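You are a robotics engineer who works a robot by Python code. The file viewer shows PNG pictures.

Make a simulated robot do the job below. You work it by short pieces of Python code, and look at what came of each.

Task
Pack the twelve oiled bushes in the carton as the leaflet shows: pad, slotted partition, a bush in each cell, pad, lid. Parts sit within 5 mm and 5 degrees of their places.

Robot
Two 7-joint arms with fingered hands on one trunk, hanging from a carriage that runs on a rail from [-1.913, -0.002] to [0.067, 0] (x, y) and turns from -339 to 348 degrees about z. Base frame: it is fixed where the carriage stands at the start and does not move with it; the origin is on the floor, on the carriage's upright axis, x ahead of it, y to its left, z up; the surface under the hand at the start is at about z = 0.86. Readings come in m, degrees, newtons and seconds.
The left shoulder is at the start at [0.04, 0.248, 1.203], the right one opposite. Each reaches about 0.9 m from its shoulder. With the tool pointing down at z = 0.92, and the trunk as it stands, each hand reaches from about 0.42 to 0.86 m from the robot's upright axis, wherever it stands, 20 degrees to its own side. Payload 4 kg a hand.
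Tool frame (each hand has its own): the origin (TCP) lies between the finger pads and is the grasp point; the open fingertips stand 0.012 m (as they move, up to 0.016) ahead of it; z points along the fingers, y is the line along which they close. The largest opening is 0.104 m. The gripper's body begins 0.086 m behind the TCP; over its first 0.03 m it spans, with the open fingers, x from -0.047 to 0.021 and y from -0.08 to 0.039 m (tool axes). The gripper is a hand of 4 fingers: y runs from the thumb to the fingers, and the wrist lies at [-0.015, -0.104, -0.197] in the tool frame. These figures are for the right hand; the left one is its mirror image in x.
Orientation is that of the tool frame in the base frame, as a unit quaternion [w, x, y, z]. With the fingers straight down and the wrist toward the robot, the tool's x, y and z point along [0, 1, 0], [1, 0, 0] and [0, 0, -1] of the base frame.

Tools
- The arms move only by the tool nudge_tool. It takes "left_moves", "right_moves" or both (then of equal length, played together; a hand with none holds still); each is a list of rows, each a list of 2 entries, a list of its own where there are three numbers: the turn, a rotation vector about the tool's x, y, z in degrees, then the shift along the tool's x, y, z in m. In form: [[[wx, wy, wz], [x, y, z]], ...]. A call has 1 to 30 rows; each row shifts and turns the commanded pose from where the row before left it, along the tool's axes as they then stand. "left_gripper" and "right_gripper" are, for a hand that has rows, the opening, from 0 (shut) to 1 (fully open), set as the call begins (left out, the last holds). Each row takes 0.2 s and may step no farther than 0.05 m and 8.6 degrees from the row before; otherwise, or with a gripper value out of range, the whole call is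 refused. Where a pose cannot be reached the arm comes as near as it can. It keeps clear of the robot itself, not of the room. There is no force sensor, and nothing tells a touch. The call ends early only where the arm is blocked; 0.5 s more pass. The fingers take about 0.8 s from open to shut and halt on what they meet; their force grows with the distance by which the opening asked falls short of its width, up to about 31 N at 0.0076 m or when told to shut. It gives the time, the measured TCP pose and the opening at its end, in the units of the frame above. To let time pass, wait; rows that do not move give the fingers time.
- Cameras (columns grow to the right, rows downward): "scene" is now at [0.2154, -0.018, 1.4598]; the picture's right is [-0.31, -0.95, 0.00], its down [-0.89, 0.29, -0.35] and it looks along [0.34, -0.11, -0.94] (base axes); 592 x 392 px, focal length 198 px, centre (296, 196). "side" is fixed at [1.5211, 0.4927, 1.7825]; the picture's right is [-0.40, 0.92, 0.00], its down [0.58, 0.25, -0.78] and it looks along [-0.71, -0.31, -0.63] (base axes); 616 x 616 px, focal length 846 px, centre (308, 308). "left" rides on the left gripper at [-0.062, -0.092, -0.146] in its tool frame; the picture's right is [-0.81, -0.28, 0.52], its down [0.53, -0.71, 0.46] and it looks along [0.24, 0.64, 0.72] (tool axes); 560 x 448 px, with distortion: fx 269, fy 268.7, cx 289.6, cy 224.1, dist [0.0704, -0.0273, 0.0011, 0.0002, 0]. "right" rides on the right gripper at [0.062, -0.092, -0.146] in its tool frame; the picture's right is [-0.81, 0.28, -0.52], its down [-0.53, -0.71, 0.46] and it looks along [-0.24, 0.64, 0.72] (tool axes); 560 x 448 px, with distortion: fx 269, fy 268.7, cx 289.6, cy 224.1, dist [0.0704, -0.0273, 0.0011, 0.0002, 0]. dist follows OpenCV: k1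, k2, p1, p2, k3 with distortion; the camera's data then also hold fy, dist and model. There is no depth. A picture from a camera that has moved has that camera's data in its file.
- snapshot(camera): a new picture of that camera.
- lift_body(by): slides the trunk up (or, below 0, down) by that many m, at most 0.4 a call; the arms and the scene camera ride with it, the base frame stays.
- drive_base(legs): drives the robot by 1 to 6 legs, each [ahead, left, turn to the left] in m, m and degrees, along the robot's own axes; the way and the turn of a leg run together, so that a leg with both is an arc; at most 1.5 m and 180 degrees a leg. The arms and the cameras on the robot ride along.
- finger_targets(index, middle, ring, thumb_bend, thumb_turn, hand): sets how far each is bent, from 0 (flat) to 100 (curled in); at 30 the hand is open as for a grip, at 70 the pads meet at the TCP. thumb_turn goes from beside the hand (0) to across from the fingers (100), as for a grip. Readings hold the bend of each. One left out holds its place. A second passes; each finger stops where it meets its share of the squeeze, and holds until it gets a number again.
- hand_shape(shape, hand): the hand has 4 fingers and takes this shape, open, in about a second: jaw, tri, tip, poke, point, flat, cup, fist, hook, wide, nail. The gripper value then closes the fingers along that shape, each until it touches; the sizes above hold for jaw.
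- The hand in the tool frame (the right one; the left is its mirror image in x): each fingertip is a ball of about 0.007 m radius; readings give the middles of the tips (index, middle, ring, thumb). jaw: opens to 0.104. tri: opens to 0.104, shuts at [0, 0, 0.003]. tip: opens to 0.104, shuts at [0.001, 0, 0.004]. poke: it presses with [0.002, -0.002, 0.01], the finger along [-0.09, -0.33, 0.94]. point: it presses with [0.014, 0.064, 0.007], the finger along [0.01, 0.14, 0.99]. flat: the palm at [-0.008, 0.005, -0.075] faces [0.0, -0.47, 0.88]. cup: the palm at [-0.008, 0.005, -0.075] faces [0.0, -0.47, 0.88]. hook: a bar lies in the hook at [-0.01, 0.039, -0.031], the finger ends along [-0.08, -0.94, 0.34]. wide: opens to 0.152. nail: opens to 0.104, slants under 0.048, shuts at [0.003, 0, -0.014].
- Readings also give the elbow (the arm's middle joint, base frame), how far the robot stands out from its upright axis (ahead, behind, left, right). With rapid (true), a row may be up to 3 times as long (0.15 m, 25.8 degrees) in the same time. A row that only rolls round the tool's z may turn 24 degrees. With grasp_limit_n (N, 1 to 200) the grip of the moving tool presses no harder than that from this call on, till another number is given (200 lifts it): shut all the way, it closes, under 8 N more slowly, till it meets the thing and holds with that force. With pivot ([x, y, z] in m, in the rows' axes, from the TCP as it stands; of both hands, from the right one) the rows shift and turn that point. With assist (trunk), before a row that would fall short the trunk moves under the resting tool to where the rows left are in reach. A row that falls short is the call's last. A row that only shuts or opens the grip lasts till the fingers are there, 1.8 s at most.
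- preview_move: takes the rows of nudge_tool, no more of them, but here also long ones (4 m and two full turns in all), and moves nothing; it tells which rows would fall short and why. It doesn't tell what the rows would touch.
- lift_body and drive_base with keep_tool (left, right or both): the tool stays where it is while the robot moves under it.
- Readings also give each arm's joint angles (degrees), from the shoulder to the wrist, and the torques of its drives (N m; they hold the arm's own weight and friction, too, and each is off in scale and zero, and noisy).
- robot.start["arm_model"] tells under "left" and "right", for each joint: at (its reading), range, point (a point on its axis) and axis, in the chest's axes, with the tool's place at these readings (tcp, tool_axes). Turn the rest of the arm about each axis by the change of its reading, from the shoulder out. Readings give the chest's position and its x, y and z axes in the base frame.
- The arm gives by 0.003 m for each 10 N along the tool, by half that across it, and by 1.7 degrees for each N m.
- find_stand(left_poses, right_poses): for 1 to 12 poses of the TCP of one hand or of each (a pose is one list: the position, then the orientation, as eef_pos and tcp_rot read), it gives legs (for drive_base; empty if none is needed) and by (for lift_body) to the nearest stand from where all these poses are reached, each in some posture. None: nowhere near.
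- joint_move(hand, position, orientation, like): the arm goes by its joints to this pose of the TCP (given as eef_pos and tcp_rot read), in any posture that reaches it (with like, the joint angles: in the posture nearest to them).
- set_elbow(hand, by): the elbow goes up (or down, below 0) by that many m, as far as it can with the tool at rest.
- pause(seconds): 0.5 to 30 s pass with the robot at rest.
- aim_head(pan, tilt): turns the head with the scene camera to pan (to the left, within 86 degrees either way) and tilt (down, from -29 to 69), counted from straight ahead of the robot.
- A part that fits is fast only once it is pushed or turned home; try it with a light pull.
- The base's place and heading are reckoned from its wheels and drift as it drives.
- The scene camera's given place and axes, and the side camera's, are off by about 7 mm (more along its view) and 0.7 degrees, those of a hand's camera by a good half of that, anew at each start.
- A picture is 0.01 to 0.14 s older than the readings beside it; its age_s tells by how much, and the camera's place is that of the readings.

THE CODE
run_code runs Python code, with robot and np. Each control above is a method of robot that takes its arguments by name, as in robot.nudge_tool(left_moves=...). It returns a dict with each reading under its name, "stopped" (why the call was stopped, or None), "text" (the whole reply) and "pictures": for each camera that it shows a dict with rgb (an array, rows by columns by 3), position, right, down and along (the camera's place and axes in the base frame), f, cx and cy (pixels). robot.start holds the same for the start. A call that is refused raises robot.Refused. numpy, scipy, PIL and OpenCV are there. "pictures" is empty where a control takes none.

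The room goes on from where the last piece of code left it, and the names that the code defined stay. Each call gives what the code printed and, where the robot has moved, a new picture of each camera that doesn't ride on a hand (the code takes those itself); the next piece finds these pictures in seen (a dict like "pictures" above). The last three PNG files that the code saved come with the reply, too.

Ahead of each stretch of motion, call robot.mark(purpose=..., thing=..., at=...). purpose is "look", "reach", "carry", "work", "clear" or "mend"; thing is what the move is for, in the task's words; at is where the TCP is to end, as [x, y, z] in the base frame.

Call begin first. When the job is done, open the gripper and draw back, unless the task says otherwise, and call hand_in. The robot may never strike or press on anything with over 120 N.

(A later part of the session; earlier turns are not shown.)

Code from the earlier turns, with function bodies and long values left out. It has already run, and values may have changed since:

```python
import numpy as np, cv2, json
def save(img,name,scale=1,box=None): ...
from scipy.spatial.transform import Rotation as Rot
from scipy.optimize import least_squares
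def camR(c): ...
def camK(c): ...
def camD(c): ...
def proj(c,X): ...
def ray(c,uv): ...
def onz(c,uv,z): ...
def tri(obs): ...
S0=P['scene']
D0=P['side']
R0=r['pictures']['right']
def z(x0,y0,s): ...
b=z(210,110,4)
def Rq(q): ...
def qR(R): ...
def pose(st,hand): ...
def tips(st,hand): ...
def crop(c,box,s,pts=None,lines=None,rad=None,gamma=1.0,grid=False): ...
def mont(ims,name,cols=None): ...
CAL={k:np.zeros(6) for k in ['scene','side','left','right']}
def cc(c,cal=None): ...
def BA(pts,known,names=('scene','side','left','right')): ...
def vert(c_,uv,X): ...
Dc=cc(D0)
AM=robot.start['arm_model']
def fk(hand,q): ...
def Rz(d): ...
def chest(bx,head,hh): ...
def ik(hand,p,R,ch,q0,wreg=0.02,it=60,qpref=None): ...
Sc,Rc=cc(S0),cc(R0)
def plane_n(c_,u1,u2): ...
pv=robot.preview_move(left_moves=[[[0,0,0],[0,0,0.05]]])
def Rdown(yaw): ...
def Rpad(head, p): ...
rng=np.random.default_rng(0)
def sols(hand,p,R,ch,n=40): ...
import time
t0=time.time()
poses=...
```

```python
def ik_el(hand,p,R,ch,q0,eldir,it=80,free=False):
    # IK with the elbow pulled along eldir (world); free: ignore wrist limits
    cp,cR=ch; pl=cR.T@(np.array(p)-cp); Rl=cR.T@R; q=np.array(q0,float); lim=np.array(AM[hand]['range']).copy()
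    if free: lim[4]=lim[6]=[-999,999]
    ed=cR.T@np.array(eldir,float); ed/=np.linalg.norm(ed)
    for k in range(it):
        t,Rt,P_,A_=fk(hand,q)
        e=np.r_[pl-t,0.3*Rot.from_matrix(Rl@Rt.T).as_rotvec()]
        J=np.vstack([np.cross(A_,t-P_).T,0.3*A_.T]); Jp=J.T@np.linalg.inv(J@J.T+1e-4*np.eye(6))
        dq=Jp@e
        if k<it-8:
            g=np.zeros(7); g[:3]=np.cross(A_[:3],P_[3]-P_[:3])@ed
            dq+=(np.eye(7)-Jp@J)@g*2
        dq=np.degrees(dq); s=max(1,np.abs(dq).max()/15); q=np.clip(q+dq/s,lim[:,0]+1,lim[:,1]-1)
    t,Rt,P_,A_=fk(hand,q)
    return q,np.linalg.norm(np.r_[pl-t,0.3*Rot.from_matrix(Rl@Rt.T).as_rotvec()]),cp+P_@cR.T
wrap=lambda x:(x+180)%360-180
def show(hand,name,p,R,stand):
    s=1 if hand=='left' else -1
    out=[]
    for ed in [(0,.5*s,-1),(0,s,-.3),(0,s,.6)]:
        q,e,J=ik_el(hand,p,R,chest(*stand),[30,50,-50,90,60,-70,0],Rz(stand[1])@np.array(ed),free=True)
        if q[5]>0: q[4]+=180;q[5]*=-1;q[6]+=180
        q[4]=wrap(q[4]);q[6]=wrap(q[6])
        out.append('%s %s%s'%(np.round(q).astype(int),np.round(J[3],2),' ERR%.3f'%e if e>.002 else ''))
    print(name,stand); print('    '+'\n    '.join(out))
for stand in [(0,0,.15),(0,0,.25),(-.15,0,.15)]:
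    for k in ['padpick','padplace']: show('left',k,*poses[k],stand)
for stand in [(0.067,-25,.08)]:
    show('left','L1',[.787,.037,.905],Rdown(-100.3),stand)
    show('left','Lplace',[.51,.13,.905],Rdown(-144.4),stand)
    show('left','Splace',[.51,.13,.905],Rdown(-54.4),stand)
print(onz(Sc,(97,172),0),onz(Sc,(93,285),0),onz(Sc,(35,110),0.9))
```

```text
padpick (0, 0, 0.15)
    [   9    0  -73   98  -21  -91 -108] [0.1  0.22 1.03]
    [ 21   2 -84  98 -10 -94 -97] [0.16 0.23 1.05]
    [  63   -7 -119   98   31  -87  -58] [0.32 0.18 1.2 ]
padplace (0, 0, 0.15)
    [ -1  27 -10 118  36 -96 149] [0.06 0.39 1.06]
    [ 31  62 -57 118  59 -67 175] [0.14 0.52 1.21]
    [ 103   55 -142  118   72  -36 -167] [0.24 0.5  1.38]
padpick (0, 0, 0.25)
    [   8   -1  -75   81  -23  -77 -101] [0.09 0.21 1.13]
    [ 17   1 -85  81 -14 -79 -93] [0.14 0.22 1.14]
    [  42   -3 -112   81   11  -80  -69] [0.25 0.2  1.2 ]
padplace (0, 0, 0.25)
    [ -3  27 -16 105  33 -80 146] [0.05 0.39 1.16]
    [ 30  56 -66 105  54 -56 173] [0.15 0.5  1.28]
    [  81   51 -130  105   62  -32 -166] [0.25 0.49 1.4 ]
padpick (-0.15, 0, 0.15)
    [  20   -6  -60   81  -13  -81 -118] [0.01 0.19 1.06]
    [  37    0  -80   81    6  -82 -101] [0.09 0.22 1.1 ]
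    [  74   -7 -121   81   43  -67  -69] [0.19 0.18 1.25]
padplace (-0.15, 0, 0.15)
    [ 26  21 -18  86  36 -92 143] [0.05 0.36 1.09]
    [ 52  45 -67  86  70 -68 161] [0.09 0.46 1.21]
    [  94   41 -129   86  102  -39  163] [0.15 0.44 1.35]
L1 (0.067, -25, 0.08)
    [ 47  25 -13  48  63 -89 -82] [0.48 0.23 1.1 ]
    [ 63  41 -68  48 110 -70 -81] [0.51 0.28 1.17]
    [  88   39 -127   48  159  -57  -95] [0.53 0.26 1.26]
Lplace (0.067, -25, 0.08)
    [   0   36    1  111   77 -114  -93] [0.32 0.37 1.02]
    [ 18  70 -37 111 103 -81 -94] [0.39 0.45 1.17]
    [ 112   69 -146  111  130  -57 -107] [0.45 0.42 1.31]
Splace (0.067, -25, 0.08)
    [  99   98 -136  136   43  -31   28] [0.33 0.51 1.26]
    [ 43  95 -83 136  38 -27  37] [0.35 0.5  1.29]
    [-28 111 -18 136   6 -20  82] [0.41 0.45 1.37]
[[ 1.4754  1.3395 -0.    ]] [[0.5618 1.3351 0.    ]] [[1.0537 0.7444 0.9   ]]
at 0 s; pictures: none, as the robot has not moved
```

```python
for stand in [(0,0,.22),(0.067,0,.22)]:
  for off in (0,15,30):
    print('off',off)
    show('left','pick',[0.337,-0.104,0.897],Rpad(off,16),stand)
    show('left','place',[0.455,0.205,0.95],Rpad(-54.4+off,20),stand)
for stand in [(0.0,65,.22)]:
    for k in ['L1pick','S3pick','Lplace','Splace']: show('right',k,*poses[k],stand)
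```

```text
off 0
pick (0, 0, 0.22)
    [  7   0 -76  85 -30 -79 -99] [0.09 0.22 1.1 ]
    [ 16   1 -85  85 -21 -82 -92] [0.13 0.23 1.11]
    [  41   -2 -112   85    5  -86  -68] [0.24 0.21 1.17]
place (0, 0, 0.22)
    [-11  28  -8 108  48 -66 137] [0.01 0.4  1.14]
    [ 21  63 -61 108  60 -35 165] [0.12 0.53 1.27]
    [  80   60 -132  108   46  -13 -157] [0.22 0.52 1.37]
off 15
pick (0, 0, 0.22)
    [  9  -8 -76  76 -30 -87 -87] [0.1  0.18 1.11]
    [ 17  -6 -85  76 -20 -90 -80] [0.14 0.18 1.12]
    [  44  -11 -115   76   15  -91  -55] [0.25 0.16 1.19]
place (0, 0, 0.22)
    [-14  30 -12 113  36 -59 159] [-0.    0.41  1.14]
    [  20   62  -63  113   36  -36 -161] [0.11 0.52 1.26]
    [  77   59 -130  113   15  -24 -115] [0.22 0.51 1.36]
off 30
pick (0, 0, 0.22)
    [ 12 -15 -75  65 -28 -93 -74] [0.11 0.13 1.13]
    [ 19 -14 -85  65 -16 -96 -67] [0.15 0.14 1.13]
    [  47  -20 -119   65   29  -93  -42] [0.25 0.11 1.21]
place (0, 0, 0.22)
    [ -14   32  -19  116   21  -57 -175] [-0.    0.41  1.14]
    [  22   60  -67  116   19  -45 -133] [0.12 0.51 1.25]
    [  76   55 -130  116    8  -38  -94] [0.23 0.5  1.35]
off 0
pick (0.067, 0, 0.22)
    [  3   2 -83  89 -33 -83 -94] [0.13 0.23 1.1 ]
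    [  8   2 -88  89 -29 -86 -90] [0.15 0.23 1.1 ]
    [  25    0 -104   89  -12  -91  -76] [0.24 0.22 1.13]
place (0.067, 0, 0.22)
    [-25  31  -5 118  47 -62 138] [0.02 0.41 1.16]
    [  9  69 -56 118  49 -31 174] [0.14 0.54 1.29]
    [  72   68 -128  118   27  -18 -147] [0.24 0.54 1.36]
off 15
pick (0.067, 0, 0.22)
    [  5  -6 -82  80 -33 -91 -82] [0.14 0.19 1.11]
    [  9  -5 -87  80 -27 -94 -78] [0.16 0.19 1.11]
    [  30   -8 -108   80   -1  -98  -60] [0.26 0.17 1.14]
place (0.067, 0, 0.22)
    [-27  34 -11 122  33 -54 163] [0.01 0.43 1.17]
    [   9   68  -60  122   24  -35 -151] [0.14 0.54 1.28]
    [  69   67 -126  122    5  -30 -113] [0.24 0.54 1.35]
off 30
pick (0.067, 0, 0.22)
    [  7 -13 -81  70 -30 -98 -70] [0.15 0.14 1.12]
    [  12  -13  -87   70  -22 -100  -66] [0.17 0.15 1.12]
    [  36  -17 -114   70   17 -101  -43] [0.28 0.13 1.17]
place (0.067, 0, 0.22)
    [ -26   38  -19  124   16  -53 -168] [0.02 0.44 1.17]
    [  14   65  -68  124    7  -46 -124] [0.16 0.53 1.27]
    [  69   61 -130  124   -2  -44  -91] [0.27 0.52 1.34]
L1pick (0.0, 65, 0.22)
    [  6  33  49  55  53 -74 -78] [ 0.44 -0.11  1.17]
    [ -5  74 -30  55 148 -37 -86] [ 0.53 -0.18  1.32]
    [  42   79  -99   55 -175  -34 -105] [ 0.55 -0.15  1.35]
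S3pick (0.0, 65, 0.22)
    [ 22  38  26  38  58 -63 -73] [ 0.48 -0.05  1.2 ]
    [ 30  62 -52  38 130 -41 -75] [ 0.53 -0.09  1.28]
    [  59   63 -115   38 -177  -36  -93] [ 0.55 -0.06  1.32]
Lplace (0.0, 65, 0.22)
    [-37  28   7 119   0 -54  47] [ 0.32 -0.27  1.18]
    [-13  77 -41 119  -2 -55 106] [ 0.52 -0.2   1.33]
    [  47   81 -106  119   -2  -56  119] [ 0.55 -0.15  1.36]
Splace (0.0, 65, 0.22)
    [-18  19  26 100  62 -85 -83] [ 0.32 -0.18  1.13]
    [-19  78 -25 100 118 -31 -83] [ 0.53 -0.2   1.34]
    [ 42  84 -93 100 139 -23 -96] [ 0.55 -0.17  1.38]
at 0 s; pictures: none, as the robot has not moved
```

```python
from scipy.spatial.transform import Slerp
LOG=[]; ST=robot.start; CMD={h_:pose(ST,h_) for h_ in ('left','right')}
def upd(res,resync=()):
    global ST
    ST=res; LOG.append({k:v for k,v in res.items() if k!='pictures'})
    for h_ in resync: CMD[h_]=pose(res,h_)
    if res['stopped']: print('STOPPED:',res['stopped'])
    return res
def brief(*hands):
    print('t',ST['time'],'base',ST['robot x, y, heading'],'chest',ST['chest position'],'out',ST['stands out'])
    for h_ in hands:
        p,R=pose(ST,h_); pc,Rc_=CMD[h_]
        print(h_,p,'err mm',np.round((p-pc)*1000,1),'deg',np.round(np.degrees(Rot.from_matrix(R@Rc_.T).as_rotvec()),2),'w',ST[h_+'_gripper_width'],'q',ST[h_+'_joint angles'],'el',ST[h_+'_elbow'])
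        print('   tips',ST[h_+'_fingertips'],ST[h_+'_bend'])
def snap(*names):
    out=[]
    for n in names:
        c_=robot.snapshot(camera=n)['pictures'][n]; c_['name']=n; c_['st']={k:v for k,v in ST.items() if k!='pictures'}; out.append(c_)
    return out if len(out)>1 else out[0]
def dense(wps,blend=0.04):
    # wps: list of (p,R); corners rounded
    n=len(wps); Pp=np.array([w[0] for w in wps],float); sl=Slerp(np.arange(n),Rot.from_matrix(np.array([w[1] for w in wps])))
    L=[max(np.linalg.norm(Pp[i+1]-Pp[i]),np.degrees(Rot.from_matrix(wps[i][1].T@wps[i+1][1]).magnitude())*0.005,1e-6) for i in range(n-1)]
    bl=[blend]*n if np.isscalar(blend) else [0]+list(blend)+[0]
    at=lambda u:(Pp[min(int(u),n-2)]+(u-min(int(u),n-2))*(Pp[min(int(u),n-2)+1]-Pp[min(int(u),n-2)]),sl([u])[0])
    out=[];u0=0
    for i in range(1,n):
        if i<n-1: ua=i-min(bl[i]/L[i-1],0.5 if i>1 else 0.9); ub=i+min(bl[i]/L[i],0.5 if i<n-2 else 0.9)
        else: ua=ub=n-1
        for u in np.linspace(u0,ua,40): out.append(at(u)+(u,))
        if i<n-1 and ub>ua:
            (pa,Ra),(pm,Rm),(pb,Rb)=at(ua),at(i),at(ub); va=(Rm.inv()*Ra).as_rotvec(); vb=(Rm.inv()*Rb).as_rotvec()
            for t in np.linspace(0,1,25)[1:-1]:
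                out.append(((1-t)**2*pa+2*t*(1-t)*pm+t*t*pb,Rm*Rot.from_rotvec((1-t)**2*va+t*t*vb),ua+t*(ub-ua)))
        u0=ub
    return out
def plan(start,wps,v=0.04,w=7.5,blend=0.04,n=None,acc=0.35):
    D=dense([start]+list(wps),blend); Pp=np.array([d[0] for d in D]); Rr=Rot.concatenate([d[1] for d in D]); U=np.array([d[2] for d in D])
    vs=np.full(len(wps),v) if np.isscalar(v) else np.array(v)
    vv=vs[np.minimum((U[:-1]+U[1:])/2,len(wps)-1e-6).astype(int)]
    dp=np.linalg.norm(np.diff(Pp,axis=0),axis=1); da=np.degrees((Rr[:-1].inv()*Rr[1:]).magnitude())
    ds=np.maximum(np.maximum(dp,da/w*0.04),1e-9); vmax=np.minimum(np.where(dp>1e-9,vv*ds/np.maximum(dp,1e-9),1),np.where(da>1e-7,w*ds/np.maximum(da,1e-7),1))
    vmax=np.minimum(vmax,0.048); a_=acc*0.04; vn=np.r_[0,np.minimum(vmax[:-1],vmax[1:]),0]
    for i in range(len(ds)): vn[i+1]=min(vn[i+1],np.sqrt(vn[i]**2+2*a_*ds[i]))
    for i in range(len(ds))[::-1]: vn[i]=min(vn[i],np.sqrt(vn[i+1]**2+2*a_*ds[i]))
    Tt=np.r_[0,np.cumsum(2*ds/np.maximum(vn[:-1]+vn[1:],1e-9))]+np.arange(len(D))*1e-9
    N=n or max(1,int(np.ceil(Tt[-1]-0.05))); ts=np.linspace(0,Tt[-1],N+1)[1:]; ts[-1]=Tt[-1]
    ps=np.c_[[np.interp(ts,Tt,Pp[:,k]) for k in range(3)]].T; Rs=Slerp(Tt,Rr)(ts).as_matrix()
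    return list(zip(ps,Rs))
def rows(start,seq):
    p,R=start; out=[]
    for p2,R2 in seq:
        out.append([[float(x) for x in np.degrees(Rot.from_matrix(R.T@R2).as_rotvec())],[float(x) for x in R.T@(p2-p)]]); p,R=p2,R2
    return out
def run(hand,seq,grip=None,**kw):
    for i in range(0,len(seq),30):
        part=seq[i:i+30]; args={hand+'_moves':rows(CMD[hand],part)}
        if grip is not None: args[hand+'_gripper']=float(grip)
        res=robot.nudge_tool(**args,**kw); CMD[hand]=part[-1]; upd(res)
        if res['stopped']: break
    return res
def move(hand,wps,grip=None,v=0.04,w=7.5,blend=0.04,n=None,**kw):
    return run(hand,plan(CMD[hand],wps,v,w,blend,n),grip,**kw)
def prev(hand,wps,start=None):
    s=start or CMD[hand]; return robot.preview_move(**{hand+'_moves':rows(s,wps)})['text']
def mark(purpose,thing,at): robot.mark(purpose=purpose,thing=thing,at=[round(float(x),4) for x in at])
mark('reach','first pad',[0.29,-0.11,0.93])
res=upd(robot.lift_body(by=0.22),('left','right')); print(res['text'])
S1,D1,R1,L1=snap('scene','side','right','left')
mont([crop(R1,(0,0,560,448),2,gamma=.8)],'a.png');mont([crop(L1,(0,0,560,448),2)],'b.png')
```

```text
time: 3.3
left_eef_pos: [0.4165, 0.383, 1.3471]
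left_tcp_rot: [0.0, 0.707, 0.707, 0.0]
left_gripper_width: 0.1036
left_shape: jaw
left_bend: [30.0, 30.0, 30.0, 30.0, 97.0]
left_fingertips: [[-0.0059, 0.0579, 0.0028], [0.0114, 0.0594, 0.0042], [0.0275, 0.0598, -0.0007], [0.0, -0.0592, 0.0017]]
left_joint angles: [2.0, 73.9, 28.1, 131.6, 75.0, -92.9, 32.7]
left_joint torques: [6.71, 12.02, 6.77, -1.44, -0.1, 0.41, 0.07]
left_elbow: [0.0727, 0.5651, 1.3474]
right_eef_pos: [0.6358, -0.026, 1.4169]
right_tcp_rot: [-0.001, 0.708, 0.706, -0.001]
right_gripper_width: 0.1036
right_shape: jaw
right_bend: [30.0, 30.0, 30.0, 30.0, 97.0]
right_fingertips: [[0.0057, 0.0581, 0.003], [-0.0104, 0.0595, 0.0032], [-0.0281, 0.0599, 0.0001], [0.0003, -0.0593, 0.0011]]
right_joint angles: [101.8, 17.9, -76.4, 77.4, -114.5, 89.7, -123.3]
right_joint torques: [20.84, 0.77, 7.88, -0.7, -0.46, -0.06, 0.13]
right_elbow: [0.3498, -0.3218, 1.4956]
trunk travel left (down, up): [-0.545, 0.218]
robot x, y, heading: [-0.0022, -0.0027, -0.1]
stands out: [0.712, 0.094, 0.642, 0.395]
chest position: [0.0002, -0.0008, 1.4232]
chest axes: [[1.0, 0.0, 0.0], [0.0, 1.0, 0.0], [0.0, 0.0, 1.0]]
head pan, tilt: [-18.0, 69.2]
at 3 s; pictures: scene, side, a.png, b.png
```

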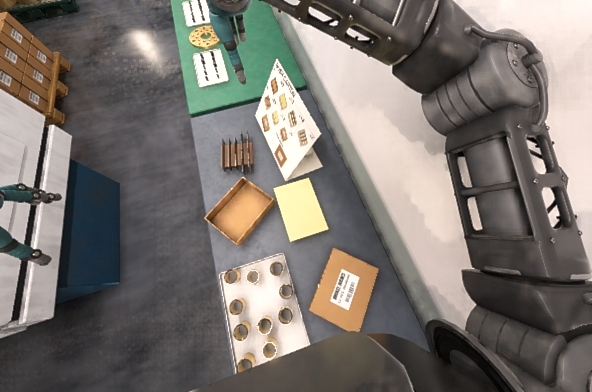

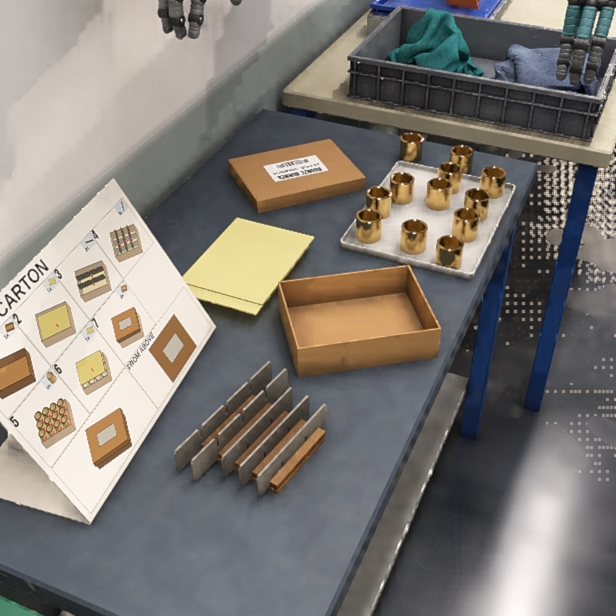

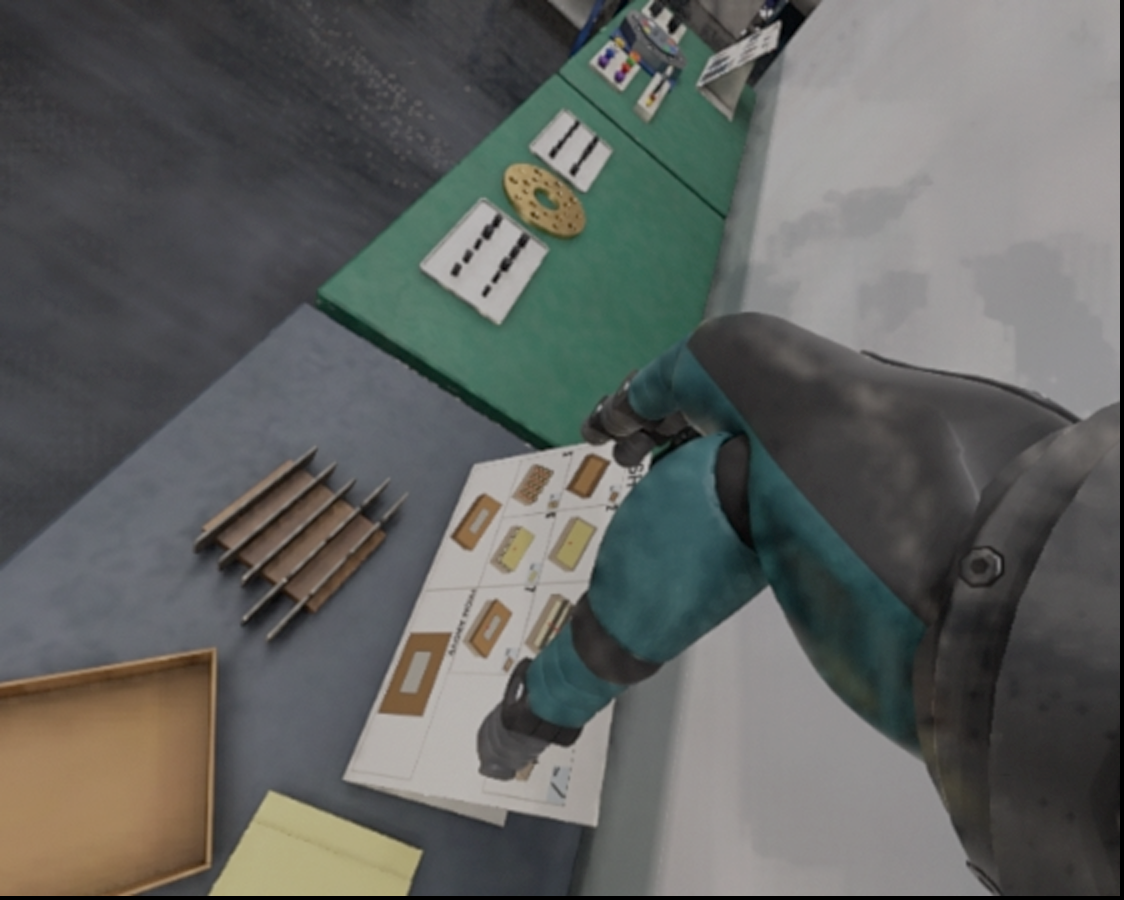

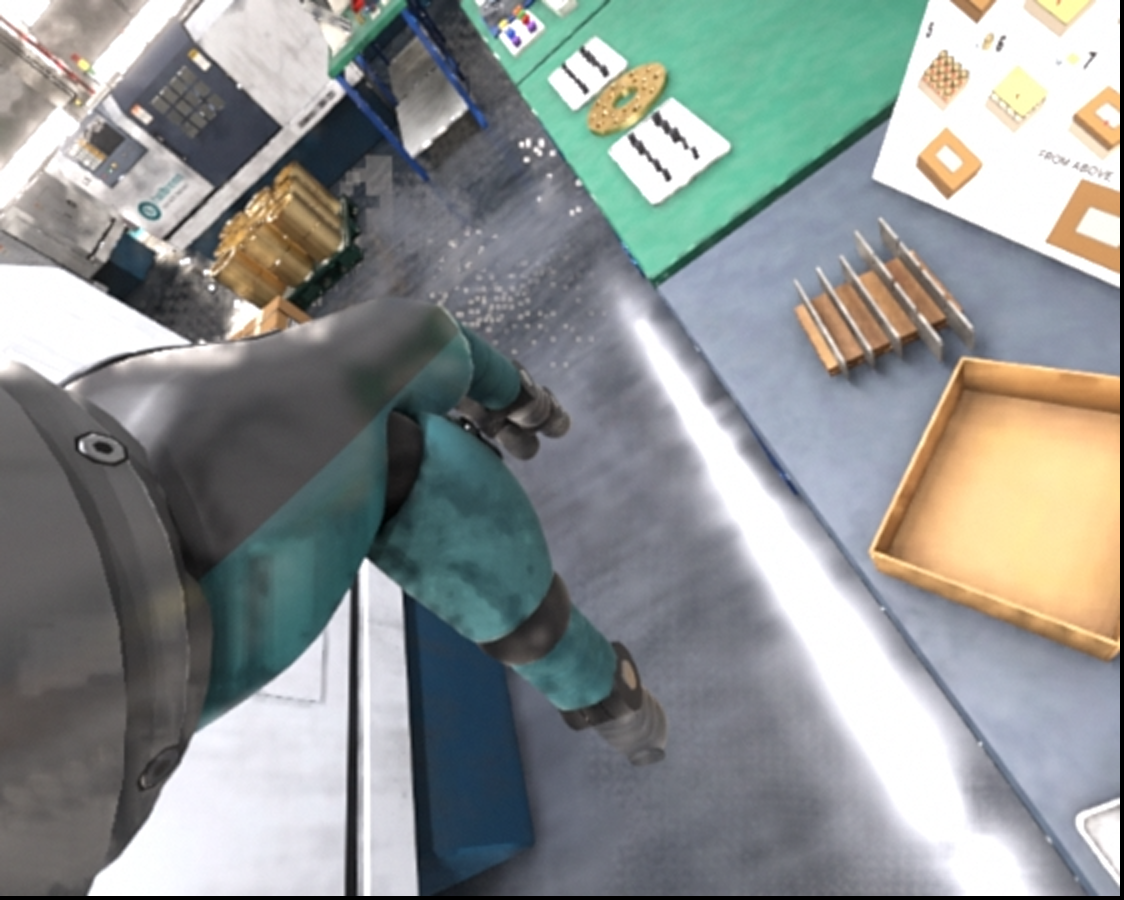

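```python
OFF=14
Rg=Rpad(OFF,18)
ax=np.array([0.6,0,-0.8]); Rmid=Rz(-10)@Rot.from_rotvec(ax*np.radians(85)).as_matrix()@Rdown(0)
print(Rmid[:,1],Rmid[:,2])
wp=[(np.array([0.46,0.13,1.10]),Rmid),(np.array([0.285,-0.095,0.945]),Rg)]
wp2=[(np.array([0.337,-0.08,0.897]),Rg),(np.array([0.337,-0.08,1.04]),Rg),(np.array([0.40,0.09,1.04]),Rpad(OFF-27,18)),(np.array([0.47,0.225,1.04]),Rpad(OFF-54.4,20)),(np.array([0.47,0.225,0.95]),Rpad(OFF-54.4,20)),(np.array([0.45,0.255,0.96]),Rpad(OFF-54.4,20))]
print(prev('left',wp)); print(prev('left',wp+wp2))
seq=plan(CMD['left'],wp,v=0.045,blend=0.2); print(len(seq))
q=np.array(ST['left_joint angles'])
for p_,R_ in seq[::2]:
    q,e,J=ik('left',p_,R_,chest(0,0,.22),q); print(np.round(q),round(e,4),np.round(J[3],2),np.round(J[5],2))
```

```text
[ 0.2711 -0.857  -0.4382] [ 0.5353  0.5125 -0.6714]
every row is in reach
left fingertips at the last pose, as now bent (base frame): [[0.27, -0.092, 0.89], [0.275, -0.108, 0.888], [0.275, -0.126, 0.889], [0.305, -0.089, 1.001]]
every row is in reach
left fingertips at the last pose, as now bent (base frame): [[0.442, 0.272, 0.905], [0.431, 0.258, 0.904], [0.417, 0.248, 0.904], [0.468, 0.242, 1.015]]
26
[  2.  74.  27. 132.  75. -92.  32.] 0.0001 [0.07 0.56 1.35] [0.31 0.39 1.54]
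[  5.  76.  18. 136.  72. -87.  29.] 0.0 [0.07 0.57 1.36] [0.32 0.36 1.51]
[ 26.  81. -13. 139.  66. -80.  25.] 0.0 [0.09 0.57 1.38] [0.32 0.32 1.48]
[ 31.  67. -25. 140.  53. -86.  14.] 0.0 [0.13 0.54 1.32] [0.33 0.27 1.44]
[ 34.  59. -38. 139.  42. -88.   4.] 0.0 [0.16 0.52 1.29] [0.33 0.23 1.39]
[ 37.  52. -49. 137.  33. -88.  -7.] 0.0 [0.19 0.49 1.26] [0.33 0.18 1.35]
[ 39.  45. -60. 134.  25. -89. -16.] 0.0 [0.21 0.46 1.24] [0.32 0.14 1.32]
[ 41.  38. -70. 130.  18. -91. -24.] 0.0001 [0.23 0.43 1.22] [0.31 0.09 1.28]
[ 43.  31. -81. 125.  14. -94. -31.] 0.0001 [0.24 0.39 1.21] [0.28 0.04 1.24]
[ 44.  22. -90. 119.  11. -97. -37.] 0.0001 [0.26 0.34 1.2 ] [ 0.25 -0.01  1.21]
[  44.   12.  -98.  111.   10. -100.  -43.] 0.0 [0.26 0.29 1.19] [ 0.21 -0.06  1.17]
[  43.    1. -106.  101.   11. -102.  -50.] 0.0 [0.26 0.23 1.18] [ 0.17 -0.11  1.13]
[  41.   -5. -110.   92.   11. -102.  -56.] 0.0 [0.24 0.19 1.17] [ 0.14 -0.14  1.11]
at 3 s; pictures: scene, side
```

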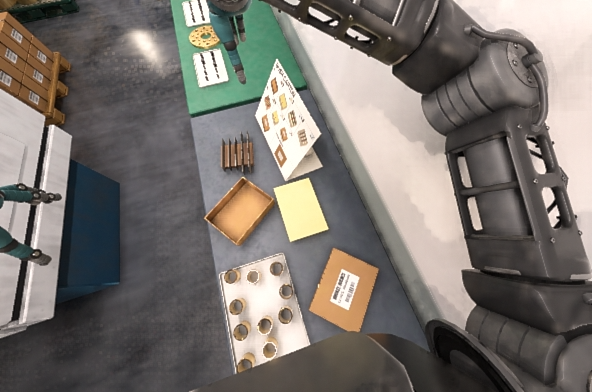

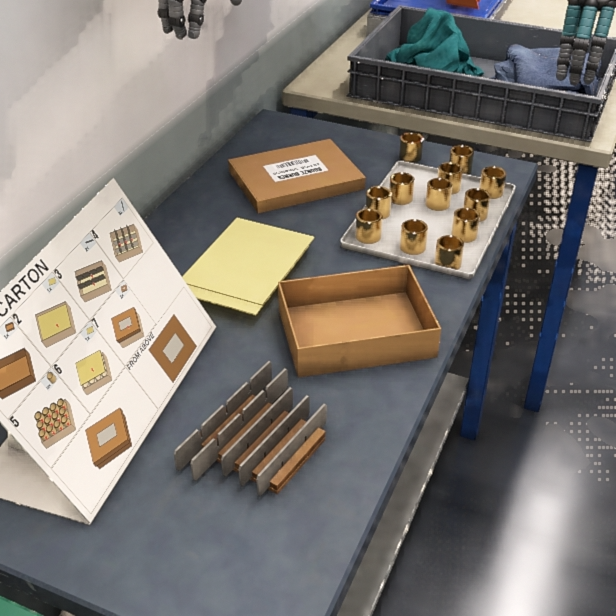

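```python
pm=np.array([0.44,0.11,1.09]); dx=cc(D0)['position']-pm; dx/=np.linalg.norm(dx)
rot,_=Rot.align_vectors([dx],[Rmid[:,0]]); Rm2=rot.as_matrix()@Rmid
print(prev('left',[(pm,Rm2),wp[1]]+wp2))
upd(robot.hand_shape(shape='tri',hand='left')); brief('left')
move('left',[(pm,Rm2)],grip=0.16,v=0.045); brief('left')
S2,D2,R2,L2=snap('scene','side','right','left')
u=proj(cc(D2),pm)[0].astype(int)
mont([crop(cc(D2),(u[0]-60,u[1]-130,u[0]+140,u[1]+40),6,tips(ST,'left'),rad=.007,gamma=.7)],'a.png');mont([crop(cc(L2),(0,0,560,448),2,tips(ST,'left'),rad=.007)],'b.png')
```

```text
every row is in reach
left fingertips at the last pose, as now bent (base frame): [[0.442, 0.272, 0.905], [0.431, 0.258, 0.904], [0.417, 0.248, 0.904], [0.468, 0.242, 1.015]]
t 4.2 base [-0.0022, -0.0027, -0.1] chest [0.0002, -0.0008, 1.4232] out [0.711, 0.094, 0.642, 0.395]
left [0.4165 0.3831 1.3475] err mm [0.  0.1 0.4] deg [0. 0. 0.] w 0.1021 q [2.1, 73.9, 28.1, 131.6, 75.0, -92.9, 32.7] el [0.0727, 0.5651, 1.3474]
   tips [[-0.0085, 0.0582, 0.0027], [0.0086, 0.059, 0.004], [0.0254, -0.0066, -0.0512], [0.0, -0.0604, 0.0016]] [31.0, 30.0, 93.0, 30.0, 97.0]
t 7.6 base [-0.0022, -0.0027, -0.1] chest [0.0002, -0.0008, 1.4227] out [0.711, 0.094, 0.505, 0.395]
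left [0.4412 0.1105 1.0918] err mm [1.2 0.5 1.8] deg [ 0.29  0.07 -0.03] w 0.0166 q [36.8, 38.3, -61.7, 127.5, 21.6, -87.8, -5.4] el [0.2147, 0.4286, 1.2178]
   tips [[-0.0072, 0.0152, 0.0041], [0.0082, 0.0161, 0.004], [0.0255, -0.0074, -0.0548], [-0.0005, -0.0159, 0.0037]] [64.0, 63.0, 95.0, 64.0, 100.0]
at 8 s; pictures: scene, side, a.png, b.png
```

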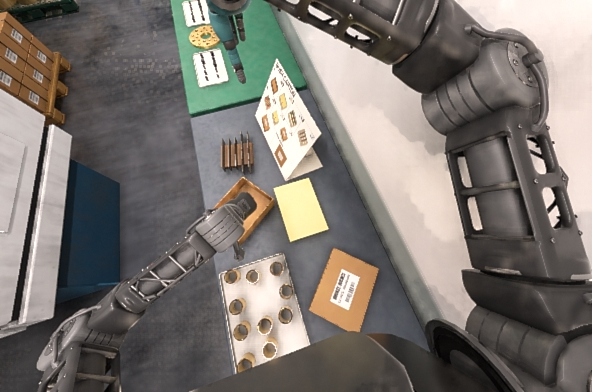

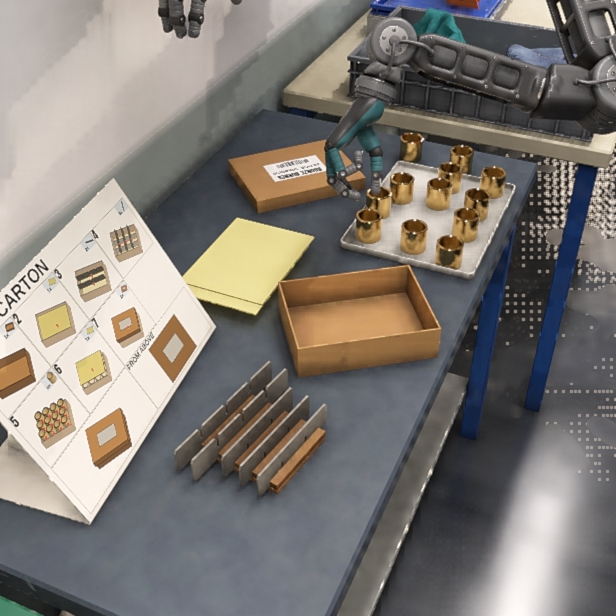

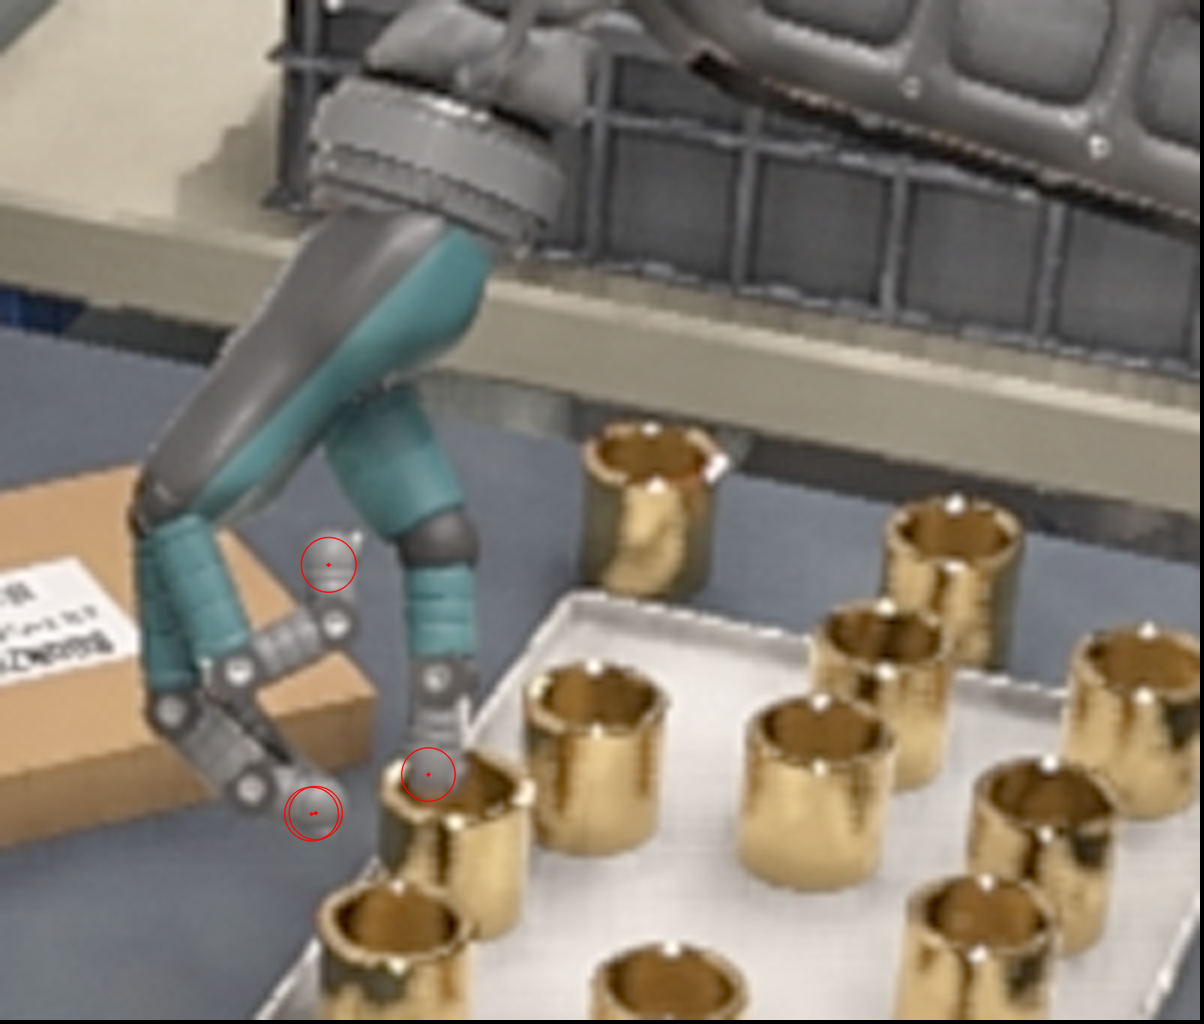

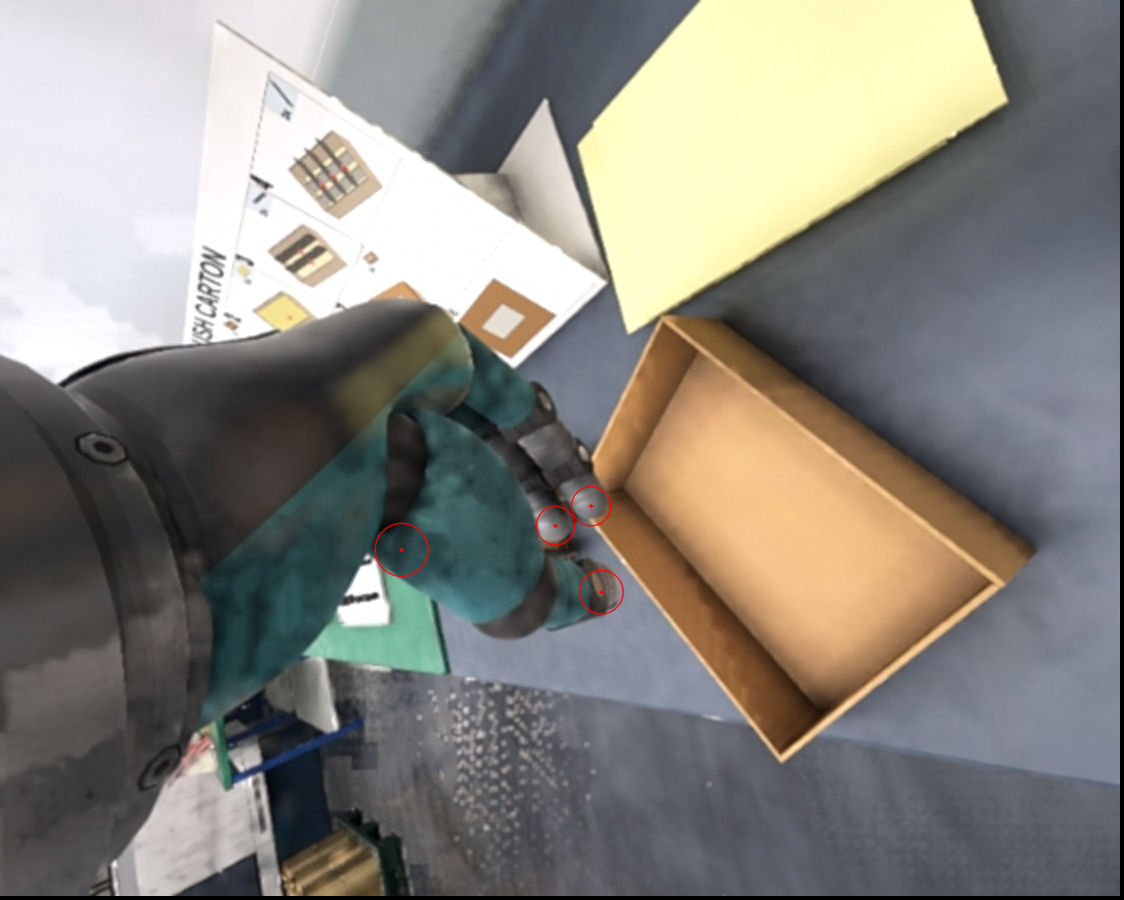

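```python
from scipy.ndimage import map_coordinates, gaussian_filter
def chan(c_,k):
    key='ch_'+k
    if key not in c_:
        im=c_['rgb'].astype(float)
        c_[key]={'rb':im[...,0]-im[...,2],'g':im.mean(2),'r':im[...,0],'b':im[...,2]}[k]
    return c_[key]
def measure(c_,cam,X,Tg,Nout,k,mode,rng_=3,thr=6):
    # X points, Tg tangents, Nout 3D direction to which 'outside' lies. mode +1: value falls outward; -1 rises; 0 any; 2 bright ridge; -2 dark ridge
    ok=((X-cam['position'])@cam['along'])>0.03
    uv=proj(cam,X); t=proj(cam,X+1e-4*Tg)-uv; t/=np.linalg.norm(t,axis=1)[:,None]+1e-12; n=np.c_[-t[:,1],t[:,0]]
    if Nout is not None: n*=np.where(((proj(cam,X+1e-4*Nout)-uv)*n).sum(1)>=0,1,-1)[:,None]
    H,W=c_['rgb'].shape[:2]; ok&=(uv[:,0]>rng_+3)&(uv[:,0]<W-rng_-4)&(uv[:,1]>rng_+3)&(uv[:,1]<H-rng_-4)
    if 'mask' in c_:
        ii=np.clip(np.round(uv).astype(int),0,[W-1,H-1]); ok&=~c_['mask'][ii[:,1],ii[:,0]]
    s=np.arange(-rng_-3,rng_+3.01,0.25); pr=0
    for o_ in (-1.5,-.5,.5,1.5):
        Q=uv[:,None]+s[None,:,None]*n[:,None]+o_*t[:,None]
        pr=pr+map_coordinates(chan(c_,k),[Q[...,1],Q[...,0]],order=1,mode='nearest')/4
    from scipy.ndimage import gaussian_filter1d as g1
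    if abs(mode)==2: g=-np.sign(mode)*g1(pr,4,axis=1,order=2)*16
    else:
        g=-g1(pr,2,axis=1,order=1)*4; g=np.abs(g) if mode==0 else g*mode
    g=g[:,12:-12]; s=s[12:-12]; j=np.argmax(g,1); ok&=(j>0)&(j<len(s)-1); j=np.clip(j,1,len(s)-2); I=np.arange(len(X))
    y0,y1,y2=g[I,j-1],g[I,j],g[I,j+1]; d=s[j]+0.25*0.5*(y0-y2)/np.minimum(y0-2*y1+y2,-1e-9); ok&=y1>thr
    return ok,uv+d[:,None]*n,n,d
PAR={'carton':np.array([0.5122,0.1322,-54.3]),'cdim':np.array([0.228,0.173,0.0595,0.003]),'zt':np.array([0.865]),
     'pad1':np.array([0.435,-0.104,0.,0.899]),'pad2':np.array([0.459,-0.104,0.,0.8955]),'pdim':np.array([0.218,0.163])}
for k in CAL: PAR['cal_'+k]=CAL[k]
def box_pts(c3,L,W,zz): # corners in order (+,+),(-,+),(-,-),(+,-)
    return np.array([[L/2,W/2,0],[-L/2,W/2,0],[-L/2,-W/2,0],[L/2,-W/2,0]])@Rz(c3[2]).T+[c3[0],c3[1],zz]
def carton_pts(Pm,key='carton'):
    L,W,Hh,t=Pm['cdim']; zt=Pm['zt'][0]; c3=Pm[key]
    return box_pts(c3,L,W,zt+Hh),box_pts(c3,L,W,zt),box_pts(c3,L-t,W-t,zt+Hh),box_pts(c3,L-2*t,W-2*t,zt+Hh)
def camP(c_,Pm):
    o=cc(c_,{c_['name']:Pm['cal_'+c_['name']]})
    d=Pm.get('d_%d'%id(c_))
    if d is not None:
        Rr=camR(o)@Rot.from_rotvec(d[3:]).as_matrix().T; o['position']=o['position']+d[:3]; o['right'],o['down'],o['along']=Rr
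    return o
def seg_obs(c_,fn,Nout,k,mode,sig=0.5,rng_=3,thr=6,step=5,lo=0.06,hi=0.94):
    cam=camP(c_,PAR); A,B=fn(PAR); uv=proj(cam,[A,B]); m=int(np.clip(np.linalg.norm(uv[0]-uv[1])/step,3,40)); u=np.linspace(lo,hi,m)[:,None]
    X=A+u*(B-A); ok,q_,n,d=measure(c_,cam,X,np.tile(B-A,(m,1))/np.linalg.norm(B-A),None if Nout is None else np.tile(Nout,(m,1)),k,mode,rng_,thr)
    if ok.sum()<2: return []
    u=u[ok]
    def f(Pm): A,B=fn(Pm); return A+u*(B-A)
    return [dict(c=c_,f=f,uv=q_[ok],n=n[ok],sig=sig*max(1,np.sqrt(ok.sum()/6)),d=d[ok])]
def carton_obs(c_,key='carton',rng_=3,skip=(),bottom=True,ridge=True):
    cam=camP(c_,PAR); top,bot,mid,inn=carton_pts(PAR,key); out=[]; vis=[]
    for i in range(4):
        j=(i+1)%4; nrm=np.cross(top[j]-top[i],[0,0,1]); nrm/=np.linalg.norm(nrm); vis.append((cam['position']-top[i])@nrm)
        if i in skip: continue
        if vis[i]<0: o_=seg_obs(c_,lambda Pm,i=i,j=j:carton_pts(Pm,key)[0][[i,j]],nrm,'rb',1,rng_=rng_); tag='top'
        elif bottom: o_=seg_obs(c_,lambda Pm,i=i,j=j:carton_pts(Pm,key)[1][[i,j]],nrm,'rb',1,sig=1.0,rng_=rng_); tag='bot'
        else: o_=[]
        for x in o_: x['tag']='carton %s%d'%(tag,i)
        out+=o_
        if ridge:
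            o_=seg_obs(c_,lambda Pm,i=i,j=j:carton_pts(Pm,key)[2][[i,j]],nrm,'g',2,sig=.6,rng_=rng_,thr=3)
            for x in o_: x['tag']='carton ridge%d'%i
            out+=o_
    return out
def solve(obs,free,prior={},pobs=(),fs=1.5):
    keys=list(free); sz=[len(PAR[k]) for k in keys]; x0=np.concatenate([PAR[k] for k in keys]); off=np.r_[0,np.cumsum(sz)]
    def un(x):
        Pm=dict(PAR); Pm.update({k:x[off[i]:off[i+1]] for i,k in enumerate(keys)}); return Pm
    def f(x):
        Pm=un(x); cache={}; res=[]
        def C(c_):
            if id(c_) not in cache: cache[id(c_)]=camP(c_,Pm)
            return cache[id(c_)]
        for o_ in obs: res.append(((proj(C(o_['c']),o_['f'](Pm))-o_['uv'])*o_['n']).sum(1)/o_['sig'])
        for c_,fn,uv,s in pobs: res.append((proj(C(c_),fn(Pm) if callable(fn) else fn)[0]-uv)/s)
        for k in keys:
            if k in prior: res.append((Pm[k]-prior[k][0])/prior[k][1])
        return np.concatenate(res)
    o_=least_squares(f,x0,loss='soft_l1',f_scale=fs,x_scale='jac',max_nfev=25)
    PAR.update({k:v.copy() for k,v in un(o_.x).items()})
    for k in CAL: CAL[k]=PAR['cal_'+k]
    try: sd=np.sqrt(np.diag(np.linalg.pinv(o_.jac.T@o_.jac)))
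    except Exception: sd=np.zeros(len(x0))
    return {k:sd[off[i]:off[i+1]] for i,k in enumerate(keys)}
def report(obs):
    for o_ in obs:
        r_=((proj(camP(o_['c'],PAR),o_['f'](PAR))-o_['uv'])*o_['n']).sum(1)
        print(o_['c'].get('id',o_['c']['name']),o_.get('tag'),len(r_),'med %.2f mad %.2f'%(np.median(r_),np.median(np.abs(r_-np.median(r_)))))
def loop(Pts): return [(Pts[i],Pts[(i+1)%len(Pts)]) for i in range(len(Pts))]
def carton_lines(key='carton'):
    top,bot,mid,inn=carton_pts(PAR,key); return loop(top)+loop(bot)+loop(inn)+[(top[i],bot[i]) for i in range(4)]
def pad_pts(Pm,key): return box_pts(Pm[key],*Pm['pdim'],Pm[key][3])
for n_ in 'S0 S1 S2 D0 D1 D2 L0 L1 L2 R0 R1 R2'.split(): globals()[n_]['id']=n_
LN=carton_lines()+loop(pad_pts(PAR,'pad1'))+loop(pad_pts(PAR,'pad2'))
mont([crop(cc(L2),(270,0,540,400),3,lines=LN)],'a.png'); mont([crop(cc(R1),(0,300,240,448),4,lines=LN),crop(cc(L1),(420,160,560,340),4,lines=LN)],'b.png',1)
```

```text
at 8 s; pictures: a.png, b.png
```

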